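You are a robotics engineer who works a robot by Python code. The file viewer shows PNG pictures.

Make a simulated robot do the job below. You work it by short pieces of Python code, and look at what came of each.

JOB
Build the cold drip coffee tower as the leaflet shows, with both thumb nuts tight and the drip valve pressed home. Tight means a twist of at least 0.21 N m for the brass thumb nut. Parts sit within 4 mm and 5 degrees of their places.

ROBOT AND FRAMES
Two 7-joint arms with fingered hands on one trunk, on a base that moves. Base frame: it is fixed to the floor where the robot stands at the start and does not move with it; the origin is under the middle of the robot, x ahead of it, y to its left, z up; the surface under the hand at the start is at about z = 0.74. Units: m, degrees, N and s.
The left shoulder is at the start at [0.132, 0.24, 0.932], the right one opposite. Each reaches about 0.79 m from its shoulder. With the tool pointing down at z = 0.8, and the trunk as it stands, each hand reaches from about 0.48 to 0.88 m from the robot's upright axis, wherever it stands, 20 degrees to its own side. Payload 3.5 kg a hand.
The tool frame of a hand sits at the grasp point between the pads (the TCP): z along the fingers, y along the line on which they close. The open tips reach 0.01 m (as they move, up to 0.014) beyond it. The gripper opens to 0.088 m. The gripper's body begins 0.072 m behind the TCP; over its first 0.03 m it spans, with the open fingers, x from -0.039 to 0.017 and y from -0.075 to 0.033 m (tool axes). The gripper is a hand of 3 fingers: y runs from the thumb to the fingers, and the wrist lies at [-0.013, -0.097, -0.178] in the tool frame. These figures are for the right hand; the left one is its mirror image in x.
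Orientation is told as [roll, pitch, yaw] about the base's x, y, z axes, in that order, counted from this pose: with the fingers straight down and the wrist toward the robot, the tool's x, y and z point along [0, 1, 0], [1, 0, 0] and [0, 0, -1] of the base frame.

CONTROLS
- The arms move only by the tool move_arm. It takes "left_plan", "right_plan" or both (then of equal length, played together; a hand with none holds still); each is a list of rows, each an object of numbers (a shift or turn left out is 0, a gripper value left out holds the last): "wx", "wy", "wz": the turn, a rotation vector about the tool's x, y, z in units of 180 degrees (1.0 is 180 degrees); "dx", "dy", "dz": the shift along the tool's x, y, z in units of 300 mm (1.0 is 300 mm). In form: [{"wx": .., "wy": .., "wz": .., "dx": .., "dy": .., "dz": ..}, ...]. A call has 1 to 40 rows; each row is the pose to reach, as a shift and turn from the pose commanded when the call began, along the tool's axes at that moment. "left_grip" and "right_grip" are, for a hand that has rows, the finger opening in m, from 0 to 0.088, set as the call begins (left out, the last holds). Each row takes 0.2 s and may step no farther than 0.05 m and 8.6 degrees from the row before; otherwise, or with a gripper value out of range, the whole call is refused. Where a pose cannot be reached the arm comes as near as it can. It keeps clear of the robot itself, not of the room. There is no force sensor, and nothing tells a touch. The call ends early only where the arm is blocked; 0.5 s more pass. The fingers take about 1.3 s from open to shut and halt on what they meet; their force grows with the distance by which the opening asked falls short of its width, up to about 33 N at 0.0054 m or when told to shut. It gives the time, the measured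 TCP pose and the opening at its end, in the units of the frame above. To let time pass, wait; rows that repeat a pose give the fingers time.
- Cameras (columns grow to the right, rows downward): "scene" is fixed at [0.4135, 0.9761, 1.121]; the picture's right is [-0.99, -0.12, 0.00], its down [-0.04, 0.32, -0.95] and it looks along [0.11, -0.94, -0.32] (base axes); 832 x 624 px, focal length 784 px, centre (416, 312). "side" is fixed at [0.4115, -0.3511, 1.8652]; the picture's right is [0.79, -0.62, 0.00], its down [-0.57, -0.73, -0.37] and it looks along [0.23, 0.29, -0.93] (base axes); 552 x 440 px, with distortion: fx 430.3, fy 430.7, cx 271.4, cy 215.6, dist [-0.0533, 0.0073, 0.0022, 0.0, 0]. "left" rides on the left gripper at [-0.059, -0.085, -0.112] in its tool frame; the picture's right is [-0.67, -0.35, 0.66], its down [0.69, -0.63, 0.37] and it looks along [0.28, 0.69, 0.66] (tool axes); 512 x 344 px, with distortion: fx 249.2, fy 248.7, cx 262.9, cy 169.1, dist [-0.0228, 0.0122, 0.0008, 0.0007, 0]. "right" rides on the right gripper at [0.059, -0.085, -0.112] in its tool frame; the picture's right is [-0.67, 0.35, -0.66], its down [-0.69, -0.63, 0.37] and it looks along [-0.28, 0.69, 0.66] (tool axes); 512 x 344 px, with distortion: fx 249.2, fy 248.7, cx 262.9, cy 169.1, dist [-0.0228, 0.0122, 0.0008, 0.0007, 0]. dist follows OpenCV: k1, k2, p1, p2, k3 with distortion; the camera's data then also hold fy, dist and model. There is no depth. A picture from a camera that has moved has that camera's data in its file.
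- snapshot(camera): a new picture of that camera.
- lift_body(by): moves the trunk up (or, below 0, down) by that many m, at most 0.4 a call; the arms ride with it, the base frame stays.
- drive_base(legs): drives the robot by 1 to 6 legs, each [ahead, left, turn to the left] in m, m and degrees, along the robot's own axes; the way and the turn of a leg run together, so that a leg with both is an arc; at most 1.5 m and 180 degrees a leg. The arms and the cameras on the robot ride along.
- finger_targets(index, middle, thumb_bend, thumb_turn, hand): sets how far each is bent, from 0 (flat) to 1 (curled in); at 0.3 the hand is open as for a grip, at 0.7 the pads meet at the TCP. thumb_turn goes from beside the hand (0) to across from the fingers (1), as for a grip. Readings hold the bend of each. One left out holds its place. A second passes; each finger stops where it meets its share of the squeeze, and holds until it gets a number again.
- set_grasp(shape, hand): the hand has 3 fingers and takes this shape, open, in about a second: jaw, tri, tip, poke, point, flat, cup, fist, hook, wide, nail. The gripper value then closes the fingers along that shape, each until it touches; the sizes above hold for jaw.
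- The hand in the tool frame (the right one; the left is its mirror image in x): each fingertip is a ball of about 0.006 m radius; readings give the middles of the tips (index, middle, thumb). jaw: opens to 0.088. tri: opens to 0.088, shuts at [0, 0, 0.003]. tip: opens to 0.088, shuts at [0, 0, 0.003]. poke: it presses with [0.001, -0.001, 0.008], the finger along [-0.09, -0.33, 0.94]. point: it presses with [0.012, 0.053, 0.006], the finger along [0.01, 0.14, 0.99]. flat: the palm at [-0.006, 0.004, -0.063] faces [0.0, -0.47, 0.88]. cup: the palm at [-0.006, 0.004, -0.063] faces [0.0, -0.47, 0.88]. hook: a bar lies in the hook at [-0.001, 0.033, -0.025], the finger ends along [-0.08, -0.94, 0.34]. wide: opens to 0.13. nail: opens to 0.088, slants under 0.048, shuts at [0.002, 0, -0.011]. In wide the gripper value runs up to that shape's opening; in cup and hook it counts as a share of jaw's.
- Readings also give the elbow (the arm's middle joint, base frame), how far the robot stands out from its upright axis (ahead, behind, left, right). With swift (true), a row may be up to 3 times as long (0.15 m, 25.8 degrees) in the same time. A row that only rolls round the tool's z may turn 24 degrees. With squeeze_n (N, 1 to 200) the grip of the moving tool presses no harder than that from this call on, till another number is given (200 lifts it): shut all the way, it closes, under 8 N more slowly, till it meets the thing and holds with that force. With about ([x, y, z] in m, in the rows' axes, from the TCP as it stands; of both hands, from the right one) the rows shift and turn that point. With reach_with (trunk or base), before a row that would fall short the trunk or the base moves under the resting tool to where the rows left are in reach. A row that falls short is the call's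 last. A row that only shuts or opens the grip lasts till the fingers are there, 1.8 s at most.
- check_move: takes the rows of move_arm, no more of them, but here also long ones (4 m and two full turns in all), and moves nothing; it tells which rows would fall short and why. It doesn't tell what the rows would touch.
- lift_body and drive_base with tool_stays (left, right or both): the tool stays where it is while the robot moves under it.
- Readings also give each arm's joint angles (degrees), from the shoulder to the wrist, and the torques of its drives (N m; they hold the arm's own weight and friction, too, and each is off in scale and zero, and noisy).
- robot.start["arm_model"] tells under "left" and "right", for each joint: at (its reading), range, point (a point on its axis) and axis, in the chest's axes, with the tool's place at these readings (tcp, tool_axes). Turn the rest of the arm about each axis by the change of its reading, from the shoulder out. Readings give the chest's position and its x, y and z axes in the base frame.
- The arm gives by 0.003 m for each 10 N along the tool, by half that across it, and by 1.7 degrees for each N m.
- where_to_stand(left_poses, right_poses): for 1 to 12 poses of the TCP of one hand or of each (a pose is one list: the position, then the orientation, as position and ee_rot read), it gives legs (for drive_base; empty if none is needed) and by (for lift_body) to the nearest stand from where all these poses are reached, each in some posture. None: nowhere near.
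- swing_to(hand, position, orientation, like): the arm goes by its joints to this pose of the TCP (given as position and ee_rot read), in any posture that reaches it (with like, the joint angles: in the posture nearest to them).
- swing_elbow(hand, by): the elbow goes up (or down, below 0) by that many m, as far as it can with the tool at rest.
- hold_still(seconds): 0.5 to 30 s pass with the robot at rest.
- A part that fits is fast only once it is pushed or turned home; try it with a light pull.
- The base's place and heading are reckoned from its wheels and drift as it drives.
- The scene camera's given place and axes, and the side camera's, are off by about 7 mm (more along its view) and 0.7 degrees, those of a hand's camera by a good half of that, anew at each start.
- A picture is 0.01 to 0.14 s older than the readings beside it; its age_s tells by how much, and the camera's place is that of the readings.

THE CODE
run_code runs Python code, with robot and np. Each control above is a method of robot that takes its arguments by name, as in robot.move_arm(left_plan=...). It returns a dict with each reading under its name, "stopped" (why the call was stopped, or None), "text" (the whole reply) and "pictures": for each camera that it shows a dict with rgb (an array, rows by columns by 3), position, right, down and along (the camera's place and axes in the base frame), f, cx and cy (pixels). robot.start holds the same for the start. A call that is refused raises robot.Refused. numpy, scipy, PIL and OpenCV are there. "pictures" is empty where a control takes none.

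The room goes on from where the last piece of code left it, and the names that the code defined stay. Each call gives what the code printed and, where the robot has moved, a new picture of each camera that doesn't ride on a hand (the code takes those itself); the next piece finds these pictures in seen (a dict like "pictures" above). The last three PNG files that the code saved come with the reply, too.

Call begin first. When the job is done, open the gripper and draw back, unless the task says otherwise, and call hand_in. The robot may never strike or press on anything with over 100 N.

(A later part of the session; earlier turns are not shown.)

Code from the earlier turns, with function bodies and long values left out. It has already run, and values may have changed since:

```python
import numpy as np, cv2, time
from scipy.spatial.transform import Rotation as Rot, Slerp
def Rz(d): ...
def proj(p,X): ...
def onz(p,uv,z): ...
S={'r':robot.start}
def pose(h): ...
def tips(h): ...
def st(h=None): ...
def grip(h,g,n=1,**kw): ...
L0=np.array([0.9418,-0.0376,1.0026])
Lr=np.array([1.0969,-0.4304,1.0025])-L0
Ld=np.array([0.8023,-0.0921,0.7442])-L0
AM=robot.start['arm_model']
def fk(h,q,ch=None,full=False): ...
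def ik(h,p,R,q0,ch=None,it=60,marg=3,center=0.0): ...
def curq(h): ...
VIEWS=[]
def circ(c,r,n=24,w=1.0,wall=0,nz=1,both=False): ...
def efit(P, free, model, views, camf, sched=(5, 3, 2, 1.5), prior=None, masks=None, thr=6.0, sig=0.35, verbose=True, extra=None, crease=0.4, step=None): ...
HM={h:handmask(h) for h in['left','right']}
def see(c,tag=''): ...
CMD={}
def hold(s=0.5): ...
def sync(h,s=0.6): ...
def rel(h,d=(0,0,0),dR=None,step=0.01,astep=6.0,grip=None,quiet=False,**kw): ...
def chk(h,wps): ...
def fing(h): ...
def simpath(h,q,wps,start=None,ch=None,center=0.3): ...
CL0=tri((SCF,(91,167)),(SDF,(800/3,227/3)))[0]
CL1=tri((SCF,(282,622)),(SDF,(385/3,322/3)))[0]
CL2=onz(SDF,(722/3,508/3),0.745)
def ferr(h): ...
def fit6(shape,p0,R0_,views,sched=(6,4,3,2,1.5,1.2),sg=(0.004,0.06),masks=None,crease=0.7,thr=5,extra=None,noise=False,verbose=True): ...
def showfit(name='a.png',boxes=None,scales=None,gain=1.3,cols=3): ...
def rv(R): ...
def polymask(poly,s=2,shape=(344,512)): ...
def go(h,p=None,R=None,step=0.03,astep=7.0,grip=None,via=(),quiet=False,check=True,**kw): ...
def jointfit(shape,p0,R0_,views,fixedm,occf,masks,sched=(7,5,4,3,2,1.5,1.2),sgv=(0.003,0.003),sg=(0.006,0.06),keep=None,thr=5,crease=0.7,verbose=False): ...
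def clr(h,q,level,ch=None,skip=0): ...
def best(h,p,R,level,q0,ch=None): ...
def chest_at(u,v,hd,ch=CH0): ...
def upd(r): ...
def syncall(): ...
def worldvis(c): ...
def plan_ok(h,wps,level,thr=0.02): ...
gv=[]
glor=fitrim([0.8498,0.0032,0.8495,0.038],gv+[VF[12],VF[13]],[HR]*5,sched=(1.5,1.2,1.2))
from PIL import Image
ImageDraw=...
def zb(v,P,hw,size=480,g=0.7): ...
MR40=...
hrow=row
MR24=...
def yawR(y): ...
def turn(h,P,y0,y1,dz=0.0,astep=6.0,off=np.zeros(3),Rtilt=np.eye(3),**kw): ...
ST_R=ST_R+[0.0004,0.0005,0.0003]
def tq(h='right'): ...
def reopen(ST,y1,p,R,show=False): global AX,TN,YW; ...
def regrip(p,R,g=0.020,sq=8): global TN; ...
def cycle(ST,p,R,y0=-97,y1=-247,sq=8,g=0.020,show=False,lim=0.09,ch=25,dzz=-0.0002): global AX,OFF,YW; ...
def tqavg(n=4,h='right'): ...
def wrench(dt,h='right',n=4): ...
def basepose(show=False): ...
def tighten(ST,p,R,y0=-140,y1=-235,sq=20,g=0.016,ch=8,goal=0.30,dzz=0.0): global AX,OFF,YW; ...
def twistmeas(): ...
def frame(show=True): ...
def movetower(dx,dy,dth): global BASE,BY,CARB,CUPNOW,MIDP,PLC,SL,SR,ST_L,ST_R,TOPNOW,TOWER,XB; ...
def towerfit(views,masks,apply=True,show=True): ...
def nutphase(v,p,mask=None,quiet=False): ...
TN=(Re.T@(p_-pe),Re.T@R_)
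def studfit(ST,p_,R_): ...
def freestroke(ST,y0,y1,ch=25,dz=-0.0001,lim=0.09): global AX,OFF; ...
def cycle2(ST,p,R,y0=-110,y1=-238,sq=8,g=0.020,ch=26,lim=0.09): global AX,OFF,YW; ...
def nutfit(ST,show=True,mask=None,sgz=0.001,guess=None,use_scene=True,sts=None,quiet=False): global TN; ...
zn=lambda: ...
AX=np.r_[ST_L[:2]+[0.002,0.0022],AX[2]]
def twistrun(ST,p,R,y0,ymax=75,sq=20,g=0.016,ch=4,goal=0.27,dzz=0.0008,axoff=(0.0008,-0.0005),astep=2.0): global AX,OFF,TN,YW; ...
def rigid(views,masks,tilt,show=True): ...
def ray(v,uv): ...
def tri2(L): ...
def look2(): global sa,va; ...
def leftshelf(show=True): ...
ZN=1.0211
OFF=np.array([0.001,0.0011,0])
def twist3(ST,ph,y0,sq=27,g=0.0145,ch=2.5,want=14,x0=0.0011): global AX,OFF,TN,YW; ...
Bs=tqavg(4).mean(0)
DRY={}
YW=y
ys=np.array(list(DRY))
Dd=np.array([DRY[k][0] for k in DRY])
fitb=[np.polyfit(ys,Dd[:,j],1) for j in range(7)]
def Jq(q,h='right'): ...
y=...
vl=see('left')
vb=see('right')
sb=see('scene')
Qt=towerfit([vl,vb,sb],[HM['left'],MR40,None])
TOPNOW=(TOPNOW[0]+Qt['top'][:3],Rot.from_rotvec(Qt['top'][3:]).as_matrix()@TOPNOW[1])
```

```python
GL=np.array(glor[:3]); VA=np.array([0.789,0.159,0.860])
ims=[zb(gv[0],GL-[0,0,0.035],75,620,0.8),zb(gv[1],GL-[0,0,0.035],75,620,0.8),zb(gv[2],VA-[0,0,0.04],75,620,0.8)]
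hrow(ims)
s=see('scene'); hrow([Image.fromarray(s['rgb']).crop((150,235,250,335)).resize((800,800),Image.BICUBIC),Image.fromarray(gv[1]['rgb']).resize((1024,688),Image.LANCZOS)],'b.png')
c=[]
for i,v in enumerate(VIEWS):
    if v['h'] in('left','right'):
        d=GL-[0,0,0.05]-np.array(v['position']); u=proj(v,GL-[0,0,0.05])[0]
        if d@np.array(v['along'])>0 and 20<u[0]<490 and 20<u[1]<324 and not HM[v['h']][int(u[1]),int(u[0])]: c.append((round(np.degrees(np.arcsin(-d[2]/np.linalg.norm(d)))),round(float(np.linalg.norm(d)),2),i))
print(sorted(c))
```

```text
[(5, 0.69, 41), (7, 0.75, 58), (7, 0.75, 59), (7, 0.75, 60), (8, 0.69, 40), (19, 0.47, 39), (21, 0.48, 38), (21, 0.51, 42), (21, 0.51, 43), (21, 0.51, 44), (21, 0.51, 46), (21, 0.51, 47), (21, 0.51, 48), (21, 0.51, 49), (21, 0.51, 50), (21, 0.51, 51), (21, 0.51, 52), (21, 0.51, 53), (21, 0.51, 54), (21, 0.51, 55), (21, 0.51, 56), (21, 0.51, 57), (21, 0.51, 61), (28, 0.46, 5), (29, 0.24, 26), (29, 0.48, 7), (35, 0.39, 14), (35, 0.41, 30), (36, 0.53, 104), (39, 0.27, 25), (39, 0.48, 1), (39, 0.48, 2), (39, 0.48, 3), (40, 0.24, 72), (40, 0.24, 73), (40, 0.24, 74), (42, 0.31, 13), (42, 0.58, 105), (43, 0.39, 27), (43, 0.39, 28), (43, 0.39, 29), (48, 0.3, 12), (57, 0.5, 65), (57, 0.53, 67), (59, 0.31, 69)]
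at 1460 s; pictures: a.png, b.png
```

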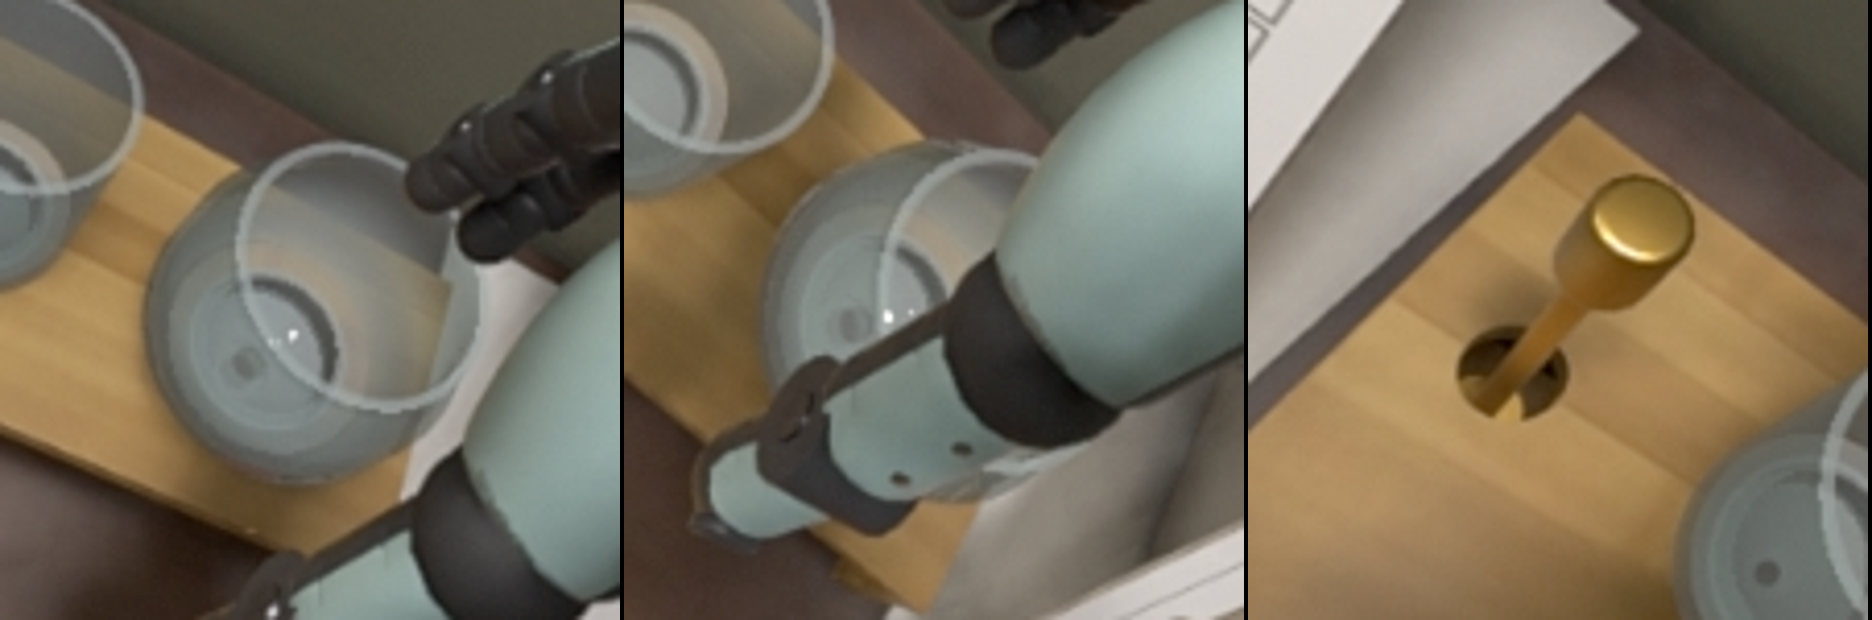

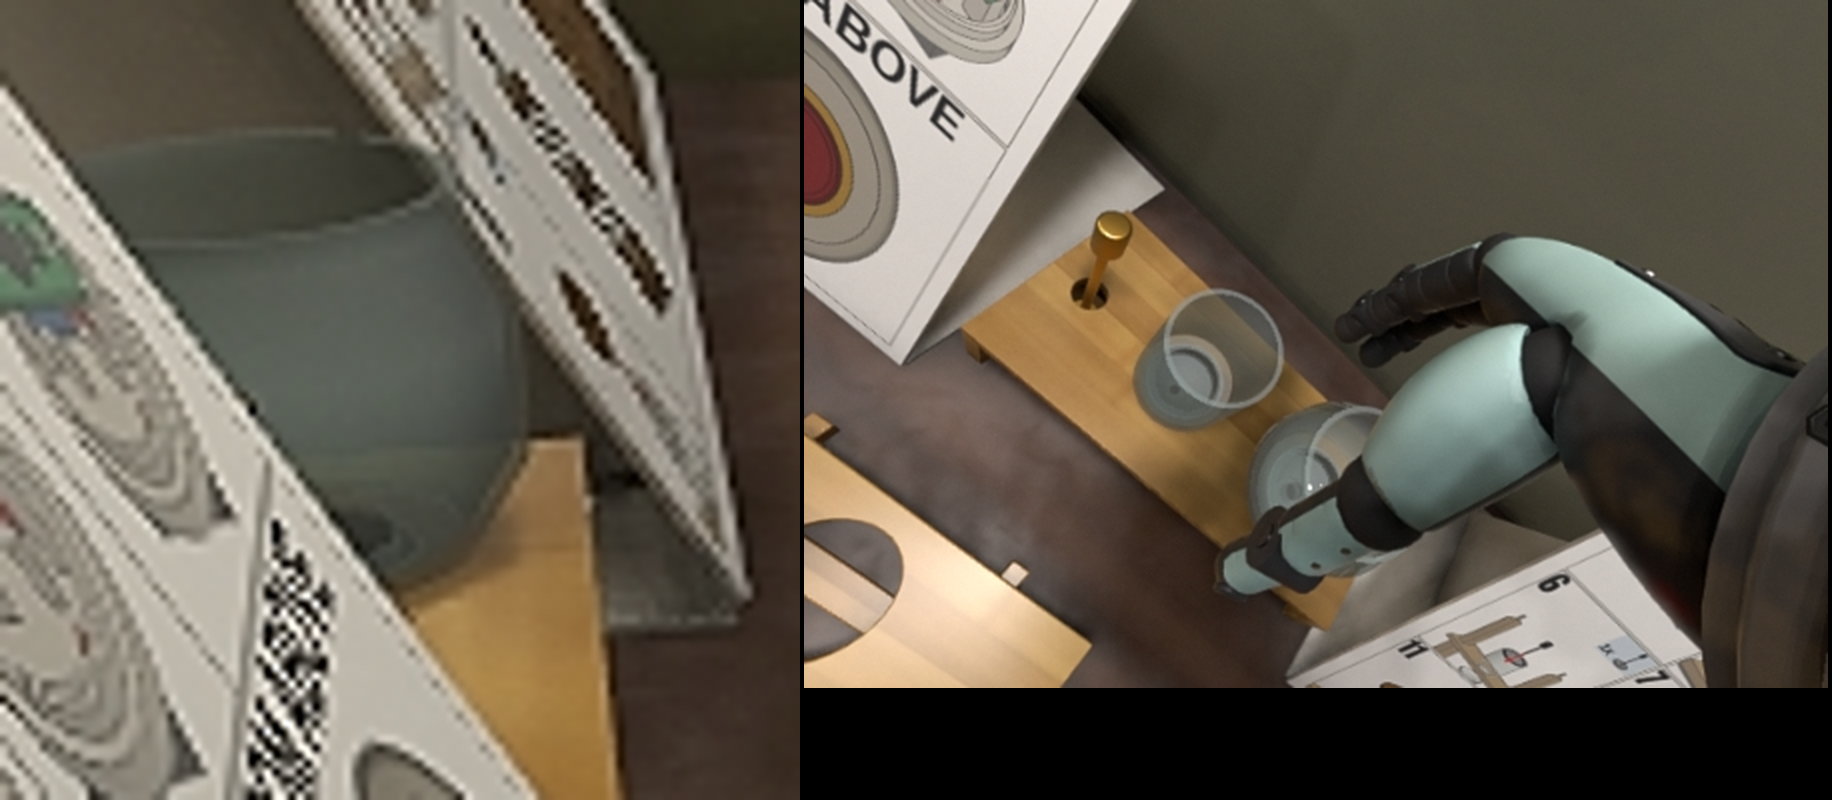

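```python
def sidepic(v,P,z0=-0.10,z1=0.012,rm=0.06,res=0.00018,g=0.75):
    c=np.array(v['position']); d=P-c; d[2]=0; d/=np.linalg.norm(d); rt=np.array([d[1],-d[0],0])
    xs=np.arange(-rm,rm,res); zs=np.arange(z1,z0,-res); X_=P+xs[None,:,None]*rt+zs[:,None,None]*np.array([0,0,1.0])
    uv=proj(v,X_.reshape(-1,3)).reshape(len(zs),len(xs),2).astype(np.float32)
    im=cv2.remap(v['rgb'],uv[...,0],uv[...,1],cv2.INTER_CUBIC); im=Image.fromarray((255*(im/255.)**g).astype(np.uint8)); dr=ImageDraw.Draw(im)
    for x in np.arange(-0.05,0.051,0.01):
        for z in np.arange(0.01,z0,-0.01):
            a=((x+rm)/res,(z1-z)/res); dr.ellipse([a[0]-1.2,a[1]-1.2,a[0]+1.2,a[1]+1.2],fill='yellow' if abs(x)<1e-6 or abs(z)<1e-6 else 'red')
    return im
hrow([sidepic(s,GL.copy()),sidepic(VIEWS[39],GL.copy()),sidepic(VIEWS[26],GL.copy())],'a.png')
```

```text
at 1460 s; pictures: none, as the robot has not moved
```

```python
hrow([sidepic(x,GL.copy(),res=0.00019) for x in (s,VIEWS[39],VIEWS[26])],'a.png')
```

```text
at 1460 s; pictures: a.png
```

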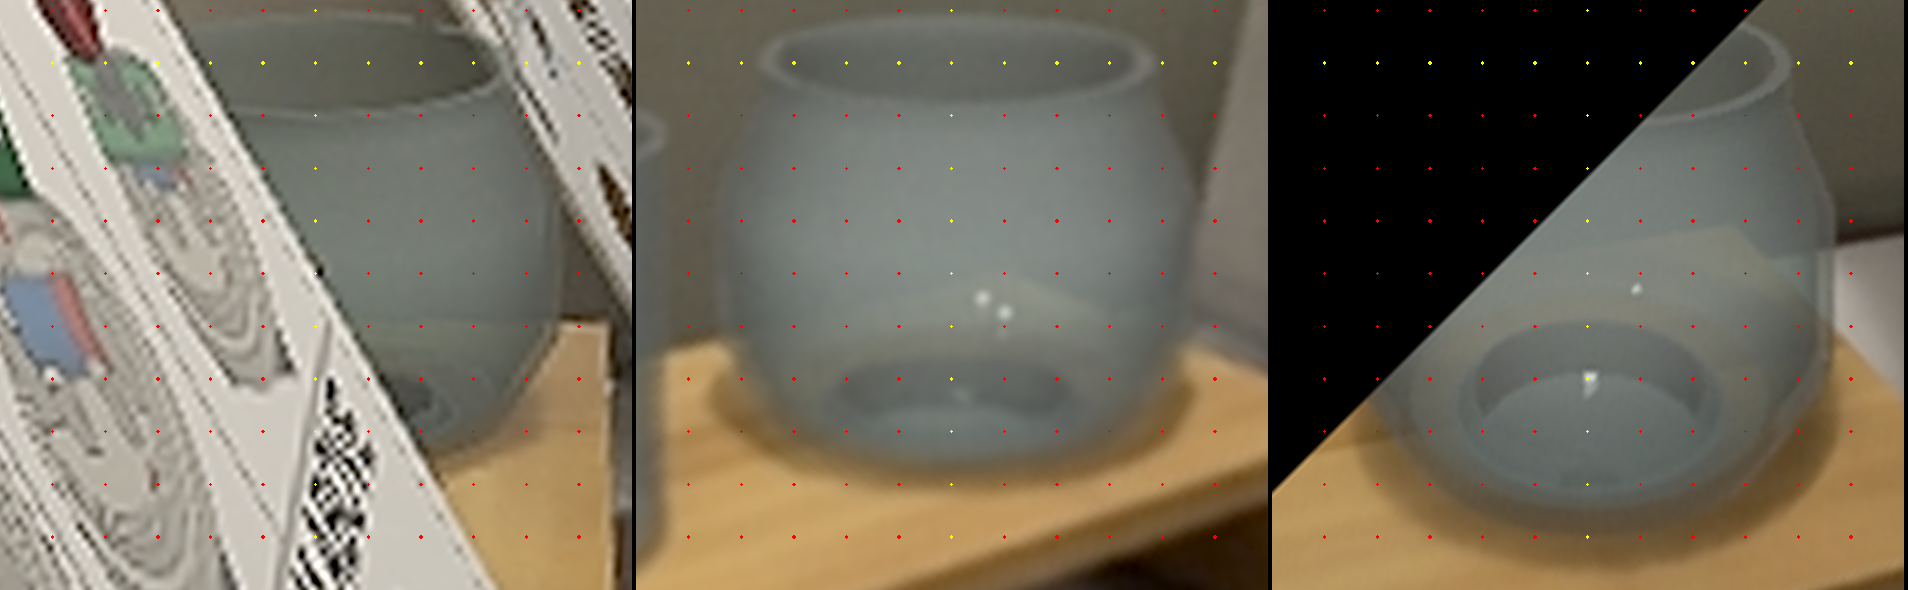

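```python
TF=Rz(21.5)
print('tower leaflet',[np.round(TF.T@x,3) for x in (L0,L0+Lr,L0+Ld,L0+Lr+Ld)])
print('call leaflet',[np.round(TF.T@x,3) for x in (CL0,CL1,CL2)])
print('globe',TF.T@GL,'valve',TF.T@VA, S['r']['trunk travel left (down, up)'])
pg=GL-[0,0,0.027]
for yw in(21,5,-10,-30,-50):
    q=np.array([100,40,-60,70,-120,140,-110.0])
    print(yw,best('right',pg,yawR(yw),2,q),'|',best('right',TOPNOW[0]+[0,0,0.04],yawR(yw),2,np.array([150,59,-96,131,-116,120,-85.0])))
```

```text
tower leaflet [array([ 0.862, -0.38 ,  1.003]), array([ 0.863, -0.802,  1.002]), array([ 0.713, -0.38 ,  0.744]), array([ 0.713, -0.802,  0.744])]
call leaflet [array([ 0.863, -0.108,  1.004]), array([0.723, 0.315, 0.744]), array([ 0.716, -0.104,  0.745])]
globe [ 0.7931 -0.3089  0.8489] valve [ 0.7924 -0.1412  0.86  ] [-0.137, 0.318]
21 (array([0.14, 0.03]), [73, 55, -49, 80, -156, 82, -152], array([ 0.63, -0.3 ,  0.99])) | (array([0.02 , 0.282]), [117, 45, -58, 121, -161, 150, -134], array([ 0.61, -0.19,  1.17]))
5 (array([0.125, 0.031]), [81, 56, -63, 79, -158, 89, -133], array([ 0.64, -0.28,  1.02])) | (array([0.02 , 0.285]), [167, 43, -116, 117, -95, 87, -89], array([ 0.47, -0.21,  1.34]))
-10 (array([0.114, 0.03 ]), [90, 53, -75, 75, -156, 95, -119], array([ 0.64, -0.25,  1.04])) | (array([0.019, 0.291]), [131, 42, -75, 111, -149, 154, -109], array([ 0.58, -0.16,  1.22]))
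-30 (array([0.101, 0.019]), [92, 46, -77, 65, -161, 109, -112], array([ 0.64, -0.22,  1.04])) | (array([0.016, 0.303]), [136, 38, -82, 103, -146, 161, -100], array([ 0.56, -0.15,  1.24]))
-50 (array([0.082, 0.011]), [103, 38, -98, 49, -140, 109, -98], array([ 0.62, -0.16,  1.07])) | (array([0.015, 0.318]), [150, 34, -102, 95, -109, 138, -73], array([ 0.51, -0.14,  1.29]))
at 1460 s; pictures: none, as the robot has not moved
```

```python
go('right',np.array([0.62,0.04,1.08]),yawR(-180+9),step=0.02)
upd(robot.set_grasp(shape='wide',hand='right')); fing('right')
GP=[(0.038,0),(0.046,-0.027),(0.046,-0.048),(0.033,-0.066),(0.025,-0.066),(0.025,-0.076)]
def handpic(depth=0.028,tilt=0):
    s=see('scene'); p,R=pose('right'); T=(tips('right')-p)@R; print(np.round(T*1000,1).tolist(),S['r']['right_finger_gap'])
    res=0.00025; ys=np.arange(-0.085,0.085,res); zs=np.arange(-0.10,0.045,res); X_=p+ys[None,:,None]*R[:,1]+zs[:,None,None]*R[:,2]
    uv=proj(s,X_.reshape(-1,3)).reshape(len(zs),len(ys),2).astype(np.float32); im=cv2.remap(s['rgb'],uv[...,0],uv[...,1],cv2.INTER_CUBIC)
    im=Image.fromarray((255*(im/255.)**0.7).astype(np.uint8)); dr=ImageDraw.Draw(im); zc_=T[:,2].mean(); yc=0.5*(T[:2,1].mean()+T[2,1])
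    for sg in(1,-1): dr.line([((yc+sg*r+0.085)/res,(zc_-depth-z+0.10)/res) for r,z in GP],fill='yellow')
    for t_ in T: a=((t_[1]+0.085)/res,(t_[2]+0.10)/res); dr.ellipse([a[0]-24,a[1]-24,a[0]+24,a[1]+24],outline='magenta')
    return im
ims=[]
for g in(0.108,0.092):
    grip('right',g,4); hold(0.5); ims.append(handpic())
hrow(ims)
```

```text
gap 0.1272 bend [0.14, 0.17, 0.0, 1.0] tips [[0.0052, 0.0689, -0.0125], [-0.0092, 0.0686, -0.0093], [-0.0011, -0.0704, -0.0107]]
[[4.9, 59.1, -3.6], [-8.5, 60.6, -2.6], [-0.5, -59.6, -6.2]] 0.1096
[[4.8, 51.4, 0.6], [-8.9, 51.8, 2.4], [0.0, -52.5, -0.1]] 0.091
at 1466 s; pictures: scene, side, a.png
```

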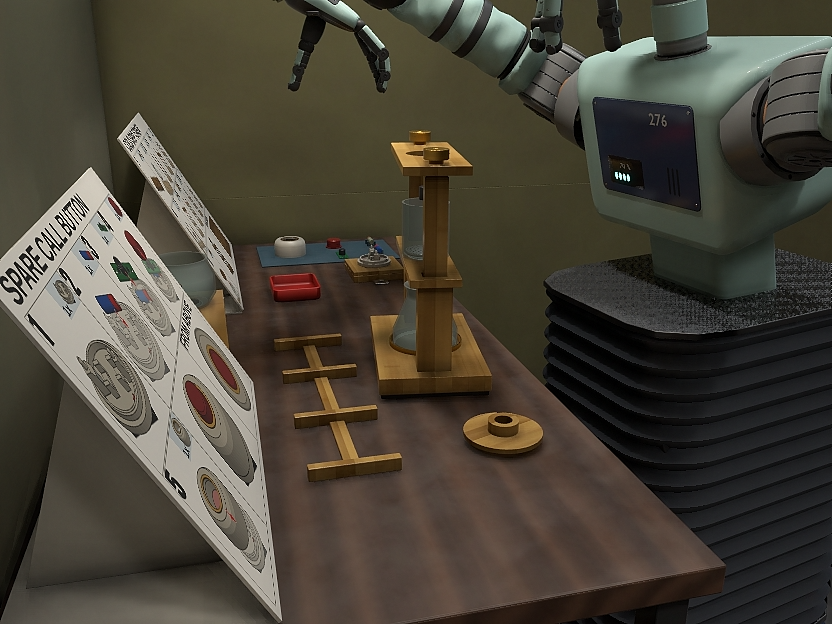

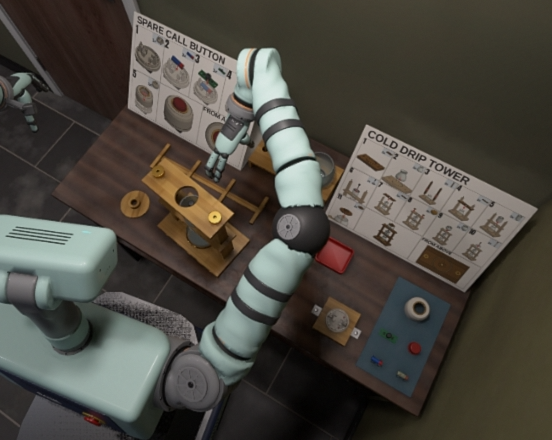

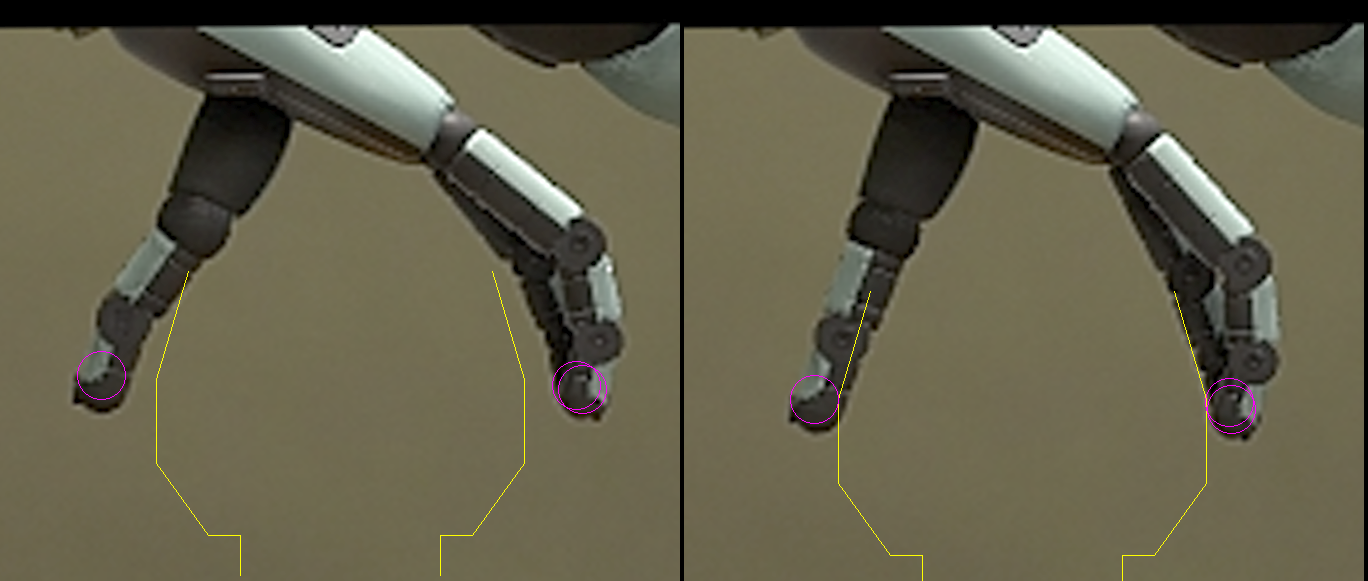

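```python
import inspect
from PIL import Image
vs={c:see(c) for c in ['scene','side','right']}
print(type(vs['scene']), vs['scene'].keys() if isinstance(vs['scene'],dict) else '')
Image.fromarray(vs['scene']['rgb']).save('s1.png')
Image.fromarray(vs['side']['rgb']).resize((1104,880),Image.LANCZOS).save('s2.png')
Image.fromarray(vs['right']['rgb']).resize((1024,688),Image.LANCZOS).save('s3.png')
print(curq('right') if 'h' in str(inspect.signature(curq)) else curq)
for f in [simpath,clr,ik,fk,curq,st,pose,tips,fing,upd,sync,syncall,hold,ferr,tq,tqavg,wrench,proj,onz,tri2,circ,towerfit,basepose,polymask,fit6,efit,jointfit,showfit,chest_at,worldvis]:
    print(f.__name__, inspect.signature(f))
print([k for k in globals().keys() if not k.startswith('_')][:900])
```

```text
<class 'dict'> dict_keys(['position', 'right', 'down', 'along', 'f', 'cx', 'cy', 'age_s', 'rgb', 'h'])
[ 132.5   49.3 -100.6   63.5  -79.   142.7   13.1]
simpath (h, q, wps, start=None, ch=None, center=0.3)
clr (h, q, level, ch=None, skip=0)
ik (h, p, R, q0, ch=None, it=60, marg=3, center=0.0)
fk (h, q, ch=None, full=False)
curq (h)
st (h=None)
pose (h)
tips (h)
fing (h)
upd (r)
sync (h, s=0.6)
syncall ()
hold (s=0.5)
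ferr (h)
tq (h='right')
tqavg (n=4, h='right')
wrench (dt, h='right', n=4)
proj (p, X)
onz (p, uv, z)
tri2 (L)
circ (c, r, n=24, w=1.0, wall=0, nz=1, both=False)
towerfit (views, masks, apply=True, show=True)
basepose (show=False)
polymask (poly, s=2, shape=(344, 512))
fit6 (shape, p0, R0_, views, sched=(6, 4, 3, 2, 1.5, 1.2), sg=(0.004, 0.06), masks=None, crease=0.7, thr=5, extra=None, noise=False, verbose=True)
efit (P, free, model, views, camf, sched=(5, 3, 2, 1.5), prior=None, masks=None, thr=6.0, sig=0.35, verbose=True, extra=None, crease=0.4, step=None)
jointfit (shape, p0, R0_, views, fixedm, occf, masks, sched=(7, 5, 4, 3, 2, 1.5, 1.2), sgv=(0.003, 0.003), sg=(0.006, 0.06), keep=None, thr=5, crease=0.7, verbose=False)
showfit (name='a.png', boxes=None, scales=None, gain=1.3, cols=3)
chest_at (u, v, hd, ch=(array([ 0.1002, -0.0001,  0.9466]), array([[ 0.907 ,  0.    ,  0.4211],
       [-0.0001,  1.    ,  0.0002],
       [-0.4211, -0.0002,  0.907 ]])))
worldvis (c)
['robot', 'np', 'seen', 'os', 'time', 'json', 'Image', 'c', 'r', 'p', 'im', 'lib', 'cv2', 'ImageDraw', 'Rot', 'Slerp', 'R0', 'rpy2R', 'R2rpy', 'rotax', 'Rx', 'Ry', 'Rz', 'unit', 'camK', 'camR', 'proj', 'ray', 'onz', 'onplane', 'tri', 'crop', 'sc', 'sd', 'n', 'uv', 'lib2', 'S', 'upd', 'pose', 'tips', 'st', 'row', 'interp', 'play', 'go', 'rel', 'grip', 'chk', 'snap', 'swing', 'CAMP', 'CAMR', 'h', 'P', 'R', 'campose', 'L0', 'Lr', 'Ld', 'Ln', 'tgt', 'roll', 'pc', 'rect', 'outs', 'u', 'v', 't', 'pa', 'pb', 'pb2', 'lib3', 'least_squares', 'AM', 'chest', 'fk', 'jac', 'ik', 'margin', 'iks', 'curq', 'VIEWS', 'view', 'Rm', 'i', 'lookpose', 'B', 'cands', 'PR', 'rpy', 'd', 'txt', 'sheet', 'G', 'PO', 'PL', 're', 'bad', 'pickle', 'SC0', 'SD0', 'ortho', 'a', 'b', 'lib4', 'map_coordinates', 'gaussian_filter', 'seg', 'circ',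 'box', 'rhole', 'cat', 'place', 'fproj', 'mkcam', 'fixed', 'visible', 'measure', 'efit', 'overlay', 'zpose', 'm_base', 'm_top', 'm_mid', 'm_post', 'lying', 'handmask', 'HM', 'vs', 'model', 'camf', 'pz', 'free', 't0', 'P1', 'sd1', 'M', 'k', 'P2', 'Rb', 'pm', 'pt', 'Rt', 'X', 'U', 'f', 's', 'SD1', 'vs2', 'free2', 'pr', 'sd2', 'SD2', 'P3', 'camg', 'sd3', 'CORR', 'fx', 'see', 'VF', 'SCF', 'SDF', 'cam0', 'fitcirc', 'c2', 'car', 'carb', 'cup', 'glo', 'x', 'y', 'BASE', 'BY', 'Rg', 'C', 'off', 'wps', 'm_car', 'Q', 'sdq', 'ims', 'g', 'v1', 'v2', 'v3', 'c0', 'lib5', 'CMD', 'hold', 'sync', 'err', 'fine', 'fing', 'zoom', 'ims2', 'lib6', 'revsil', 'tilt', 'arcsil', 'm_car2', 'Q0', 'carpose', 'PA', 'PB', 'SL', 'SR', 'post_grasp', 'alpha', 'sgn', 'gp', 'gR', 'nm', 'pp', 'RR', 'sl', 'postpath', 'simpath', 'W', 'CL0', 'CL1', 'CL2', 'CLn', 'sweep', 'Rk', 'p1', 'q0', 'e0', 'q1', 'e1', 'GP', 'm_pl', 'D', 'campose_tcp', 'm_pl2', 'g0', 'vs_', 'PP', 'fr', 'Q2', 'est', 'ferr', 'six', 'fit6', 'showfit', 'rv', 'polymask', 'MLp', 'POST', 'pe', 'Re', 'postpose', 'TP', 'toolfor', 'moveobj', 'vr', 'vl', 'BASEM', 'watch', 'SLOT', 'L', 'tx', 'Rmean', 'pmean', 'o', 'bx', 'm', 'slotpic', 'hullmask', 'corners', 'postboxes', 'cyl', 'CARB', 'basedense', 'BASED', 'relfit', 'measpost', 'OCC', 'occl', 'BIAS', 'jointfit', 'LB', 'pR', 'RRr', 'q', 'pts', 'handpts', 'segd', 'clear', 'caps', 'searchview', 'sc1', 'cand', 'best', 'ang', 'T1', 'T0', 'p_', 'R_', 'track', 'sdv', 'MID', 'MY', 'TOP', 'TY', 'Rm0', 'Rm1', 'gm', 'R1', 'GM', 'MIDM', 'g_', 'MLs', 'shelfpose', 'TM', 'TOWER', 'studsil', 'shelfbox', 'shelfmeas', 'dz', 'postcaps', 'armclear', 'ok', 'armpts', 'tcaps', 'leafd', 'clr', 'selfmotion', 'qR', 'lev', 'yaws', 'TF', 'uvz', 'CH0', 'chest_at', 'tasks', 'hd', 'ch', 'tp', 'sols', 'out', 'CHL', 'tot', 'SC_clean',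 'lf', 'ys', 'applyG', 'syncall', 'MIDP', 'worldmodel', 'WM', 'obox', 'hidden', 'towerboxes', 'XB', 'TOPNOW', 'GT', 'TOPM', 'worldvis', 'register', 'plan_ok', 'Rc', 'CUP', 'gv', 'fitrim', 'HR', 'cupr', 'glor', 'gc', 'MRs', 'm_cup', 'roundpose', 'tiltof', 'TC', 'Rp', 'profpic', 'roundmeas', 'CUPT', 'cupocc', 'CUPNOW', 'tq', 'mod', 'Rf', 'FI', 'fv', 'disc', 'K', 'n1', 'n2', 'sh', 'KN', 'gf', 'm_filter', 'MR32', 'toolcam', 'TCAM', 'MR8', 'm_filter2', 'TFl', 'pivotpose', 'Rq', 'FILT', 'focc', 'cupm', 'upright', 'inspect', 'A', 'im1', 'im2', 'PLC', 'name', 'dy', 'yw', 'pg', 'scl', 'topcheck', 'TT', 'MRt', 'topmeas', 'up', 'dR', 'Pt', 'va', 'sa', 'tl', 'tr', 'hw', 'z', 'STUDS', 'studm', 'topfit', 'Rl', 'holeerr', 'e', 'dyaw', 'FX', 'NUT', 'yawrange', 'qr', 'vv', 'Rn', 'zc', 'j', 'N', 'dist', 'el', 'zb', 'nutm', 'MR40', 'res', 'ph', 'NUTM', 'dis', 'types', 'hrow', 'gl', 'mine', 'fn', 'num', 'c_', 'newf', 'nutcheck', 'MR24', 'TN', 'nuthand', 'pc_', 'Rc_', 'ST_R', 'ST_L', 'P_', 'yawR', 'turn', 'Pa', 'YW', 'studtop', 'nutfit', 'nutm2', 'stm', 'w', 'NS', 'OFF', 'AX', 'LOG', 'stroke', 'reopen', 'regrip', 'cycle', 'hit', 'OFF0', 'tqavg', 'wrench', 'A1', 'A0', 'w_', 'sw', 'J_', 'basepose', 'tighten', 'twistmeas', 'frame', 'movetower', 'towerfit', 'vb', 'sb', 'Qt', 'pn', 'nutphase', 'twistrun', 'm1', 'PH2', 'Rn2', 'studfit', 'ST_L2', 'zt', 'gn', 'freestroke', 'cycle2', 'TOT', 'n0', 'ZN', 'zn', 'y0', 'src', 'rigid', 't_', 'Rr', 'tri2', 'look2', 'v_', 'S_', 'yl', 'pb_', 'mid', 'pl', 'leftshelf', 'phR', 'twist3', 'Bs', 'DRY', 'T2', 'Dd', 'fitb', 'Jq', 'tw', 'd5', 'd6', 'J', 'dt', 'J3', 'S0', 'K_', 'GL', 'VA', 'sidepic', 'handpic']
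at 1466 s; pictures: s1.png, s2.png, s3.png
```

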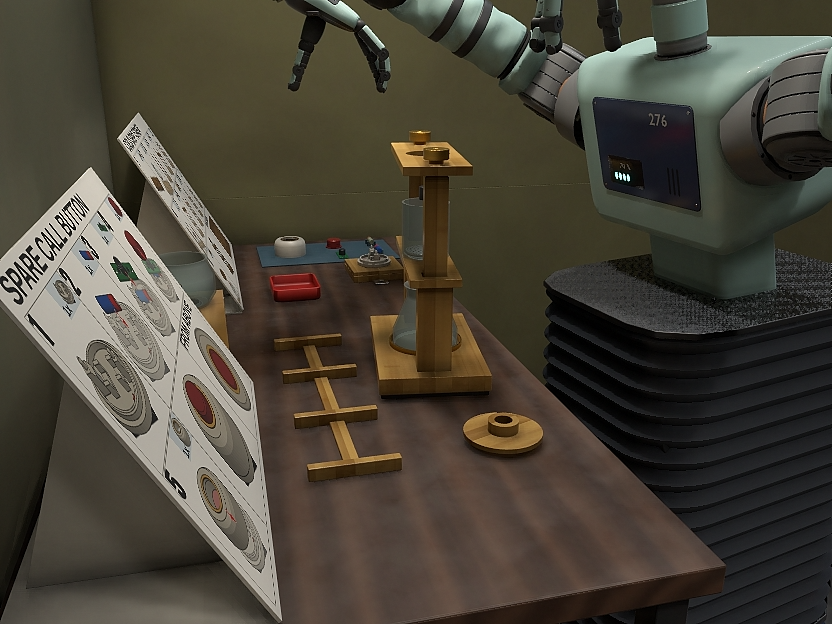

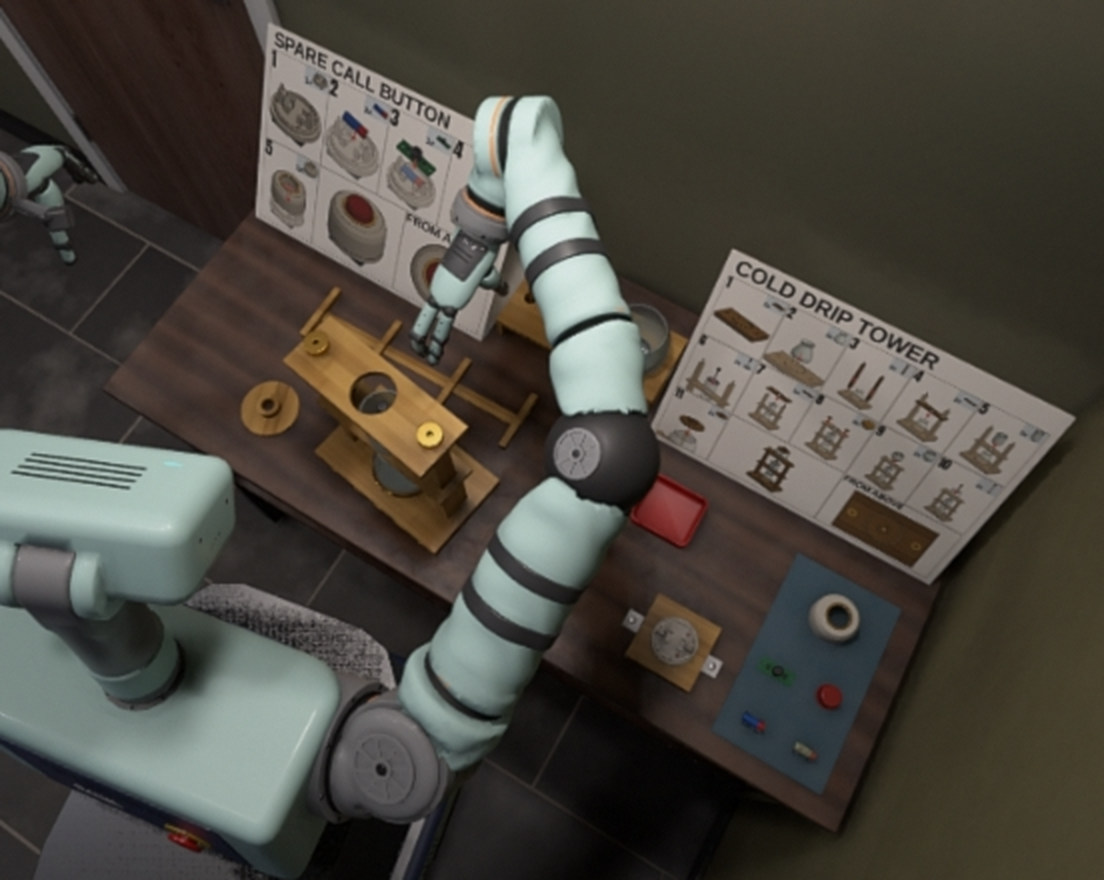

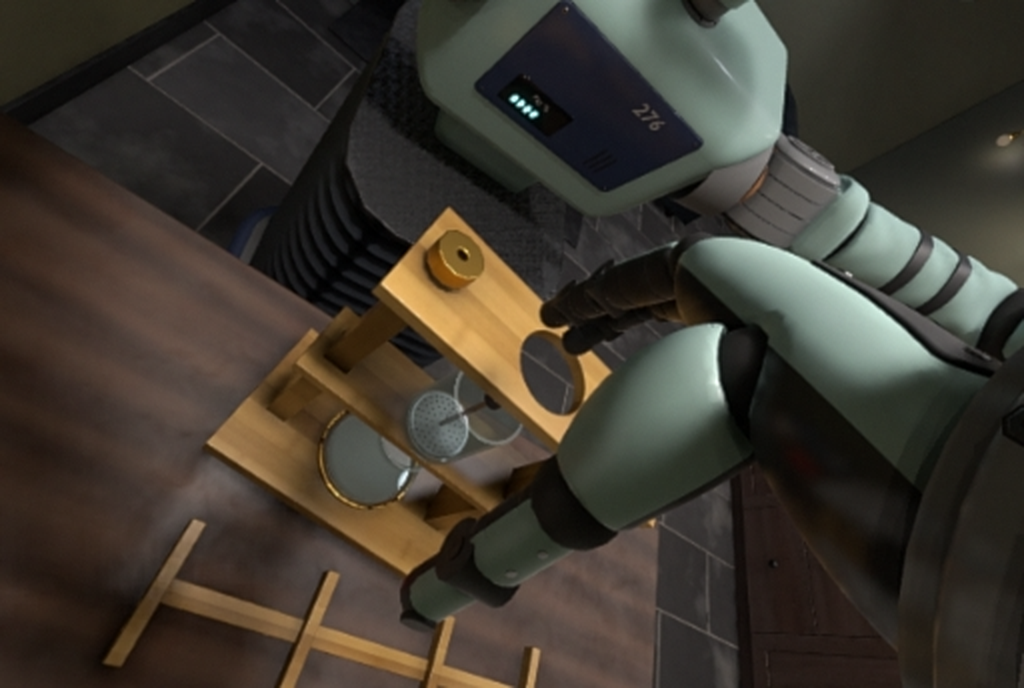

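```python
wps=[(np.array([0.64,-0.03,1.10]),yawR(-150)),(np.array([0.66,-0.10,1.10]),yawR(-90)),(np.array([0.72,-0.10,1.08]),yawR(-30)),(np.array([0.78,-0.04,1.05]),yawR(10))]
r=chk('right',wps); print(r)
try:
    print(simpath('right',curq('right'),wps))
except Exception as e: print(e)
try:
    print(plan_ok('right',wps,2))
except Exception as e: print(e)
print(AM['right'] if 'right' in AM else AM)
```

```text
right hand would fall short: row 4 (row 4: joint 3, 6 at its end (1 is at the shoulder); short by 0.064 m and 228.0 degrees; another posture of the arm reaches the last pose; with reach_with the robot looks for a place from which the rows are in reach)
right fingertips at the last pose, as now bent (base frame): [[0.826, -0.034, 1.05], [0.828, -0.048, 1.049], [0.724, -0.056, 1.051]]
[([150, 46, -137, 65, -86, 161, -42], np.float64(0.0)), ([161, 55, -136, 89, -110, 148, -84], np.float64(0.9)), ([151, 74, -116, 105, -129, 122, -113], np.float64(0.0)), ([133, 76, -101, 97, -123, 91, -136], np.float64(0.0))]
  planned clearance tower/leaflets [0.06  0.106] [ 149.   72. -125.   97. -110.   77. -131.]
True
{'at': [160.95, 61.42, -86.09, 99.93, -114.5, 111.89, -144.45], 'range': [[-66.0, 170.0], [-23.0, 147.0], [-147.0, 147.0], [2.0, 144.0], [-164.0, 164.0], [-164.0, 164.0], [-172.0, 172.0]], 'point': [[0.0357, -0.174, -0.0003], [0.042, -0.23, 0.0367], [0.0629, -0.2722, 0.1138], [0.1161, -0.3451, 0.3065], [0.1342, -0.267, 0.3592], [0.1572, -0.0822, 0.4148], [0.2058, -0.0822, 0.3889]], 'axis': [[-0.0008, -0.9556, 0.2946], [0.9466, -0.0957, -0.3078], [0.2304, -0.4671, 0.8537], [-0.9598, 0.0356, 0.2785], [0.1183, 0.9508, 0.2863], [0.2033, 0.7053, -0.6792], [0.882, 0.0012, -0.4712]], 'slides': [False, False, False, False, False, False, False], 'tcp': [0.3199, -0.0693, 0.2943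], 'tool_axes': [[-0.0009, 1.0, 0.0008], [0.9072, 0.0005, 0.4208], [0.4208, 0.0011, -0.9072]]}
at 1466 s; pictures: scene, side
```

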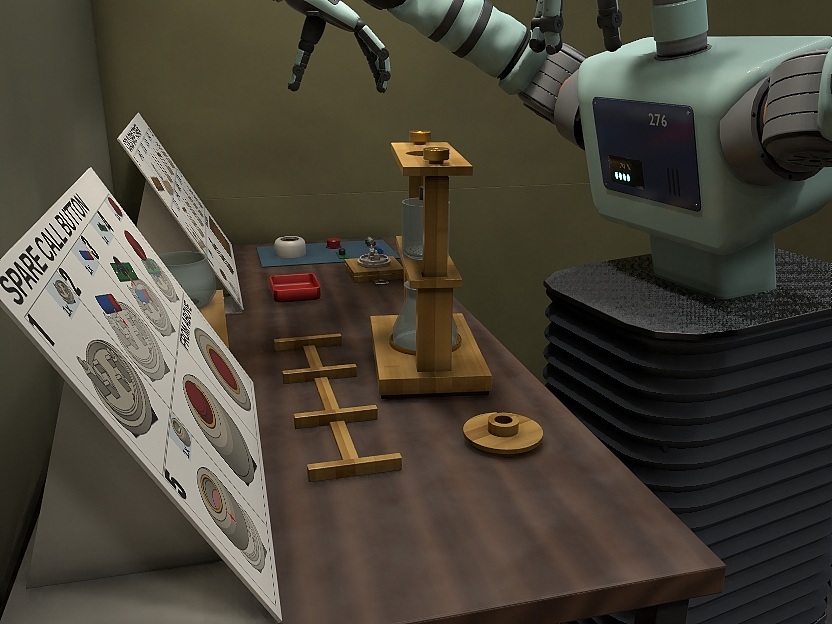

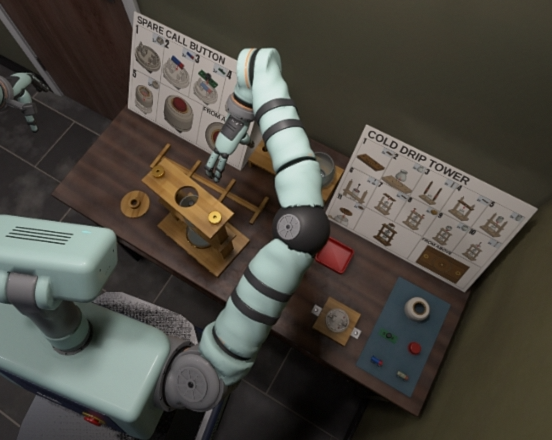

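```python
wps=[(np.array([0.65,-0.03,1.10]),yawR(-150)),(np.array([0.68,-0.10,1.10]),yawR(-90))]
print(chk('right',wps))
go('right',wps[1][0],wps[1][1],via=[wps[0]])
print(curq('right'))
wps=[(np.array([0.72,-0.10,1.08]),yawR(-30)),(np.array([0.78,-0.04,1.05]),yawR(10))]
print(chk('right',wps))
print(plan_ok('right',wps,2))
```

```text
every row is in reach
right fingertips at the last pose, as now bent (base frame): [[0.68, -0.159, 1.1], [0.666, -0.159, 1.099], [0.676, -0.055, 1.101]]
[ 162.1   55.  -138.6   86.7 -110.2  147.2  -87.2]
every row is in reach
right fingertips at the last pose, as now bent (base frame): [[0.826, -0.034, 1.05], [0.828, -0.048, 1.049], [0.724, -0.056, 1.051]]
  planned clearance tower/leaflets [0.129 0.106] [ 146.   74. -119.   97. -113.   80. -132.]
True
at 1469 s; pictures: scene, side
```

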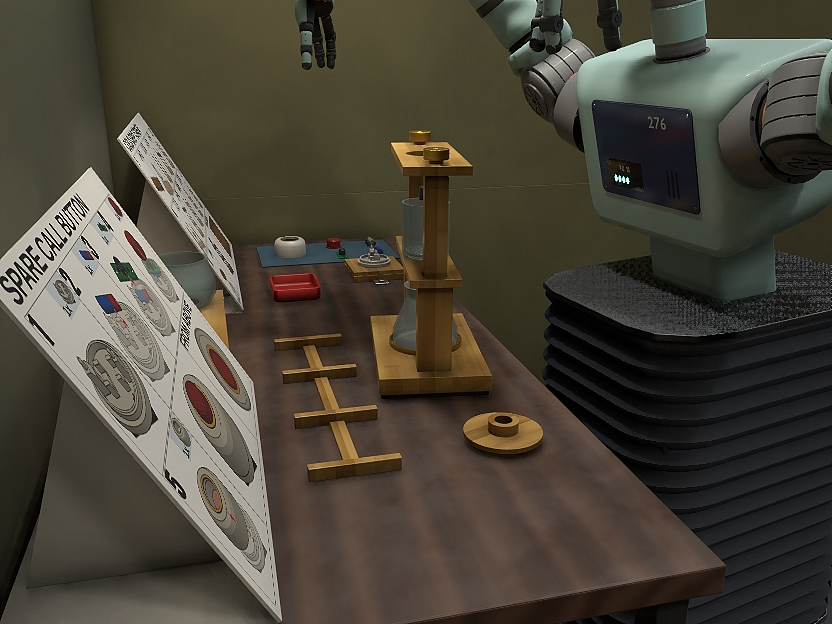

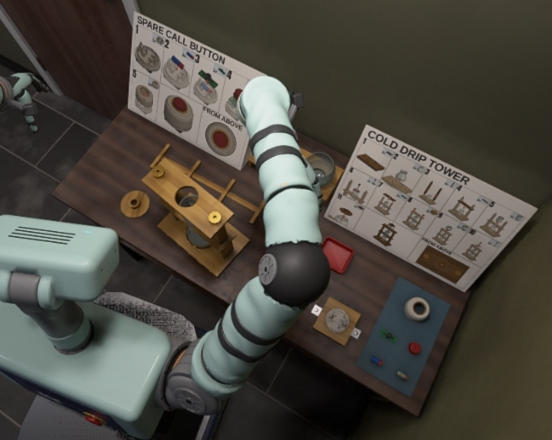

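```python
go('right',wps[1][0],wps[1][1],via=[wps[0]])
print(curq('right'))
Rg=yawR(12)
wp2=[(np.array([GL[0],GL[1],0.96]),Rg),(np.array([GL[0],GL[1],GL[2]-0.028]),Rg)]
print(chk('right',wp2)); print(plan_ok('right',wp2,2))
hold(0.5)
v=see('right'); s=see('scene'); d=see('side')
Image.fromarray(v['rgb']).resize((1024,688),Image.LANCZOS).save('s3.png')
sidepic_=handpic()
print(type(sidepic_))
```

```text
[ 138.6   77.2 -107.4   99.2 -120.4   88.2 -134.3]
every row is in reach
right fingertips at the last pose, as now bent (base frame): [[0.897, 0.011, 0.821], [0.9, -0.002, 0.82], [0.796, -0.014, 0.822]]
  planned clearance tower/leaflets [0.131 0.03 ] [ 107.   59. -107.   80. -128.   59. -116.]
True
[[4.8, 51.4, 0.6], [-8.9, 51.8, 2.4], [0.0, -52.5, -0.1]] 0.091
<class 'PIL.Image.Image'>
at 1473 s; pictures: scene, side, s3.png
```

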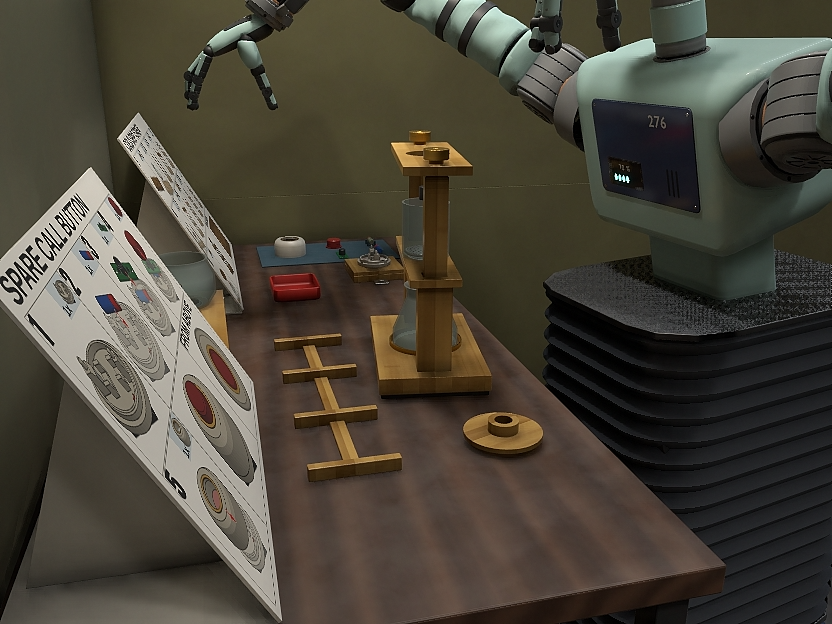

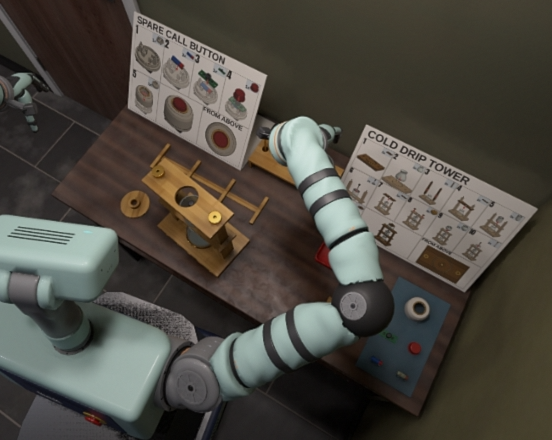

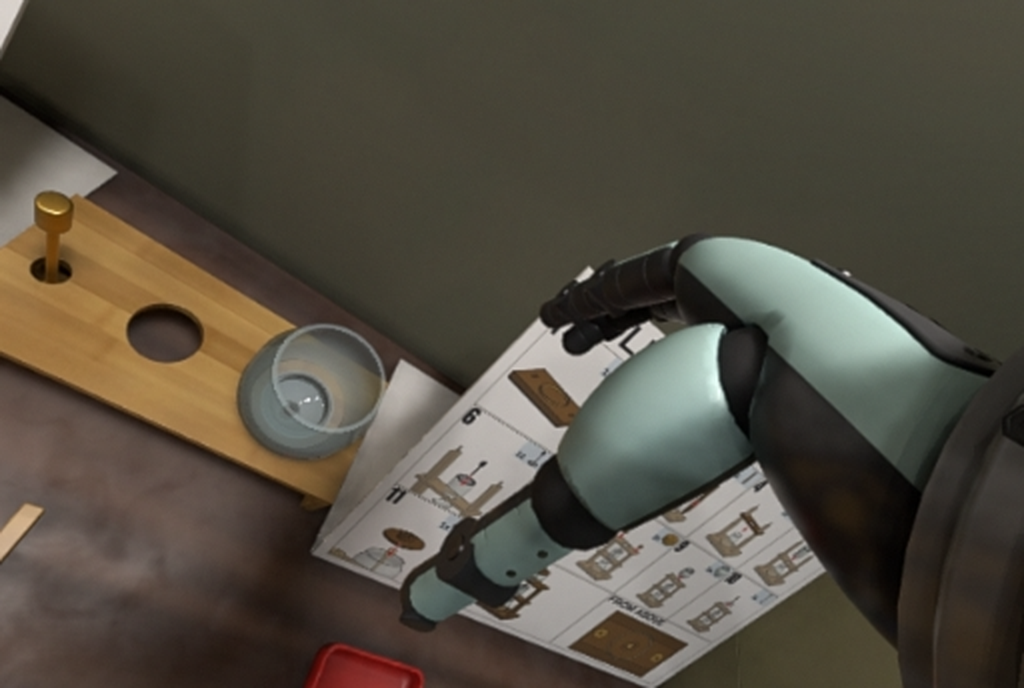

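```python
a=handpic(0.028,0); b=handpic(0.028,8); c=handpic(0.022,-8)
print(a.size)
hrow([a,b,c],'a.png') if a.size[0]*3<2000 else hrow([x.resize((640,int(640*x.size[1]/x.size[0]))) for x in (a,b,c)],'a.png')
print(fing('right'))
print(S['right'].keys() if 'right' in S else S.keys())
```

```text
[[4.8, 51.4, 0.6], [-8.9, 51.8, 2.4], [0.0, -52.5, -0.1]] 0.091
[[4.8, 51.4, 0.6], [-8.9, 51.8, 2.4], [0.0, -52.5, -0.1]] 0.091
[[4.8, 51.4, 0.6], [-8.9, 51.8, 2.4], [0.0, -52.5, -0.1]] 0.091
(680, 581)
  gap 0.091 bend [0.29, 0.29, 0.28, 0.97] tips [[0.0048, 0.0514, 0.0006], [-0.0089, 0.0518, 0.0024], [0.0, -0.0525, -0.0001]]
None
dict_keys(['r', 'fit', 'lb', 'raw', 'reg', 'corr', 'pe', 'ph'])
at 1473 s; pictures: a.png
```

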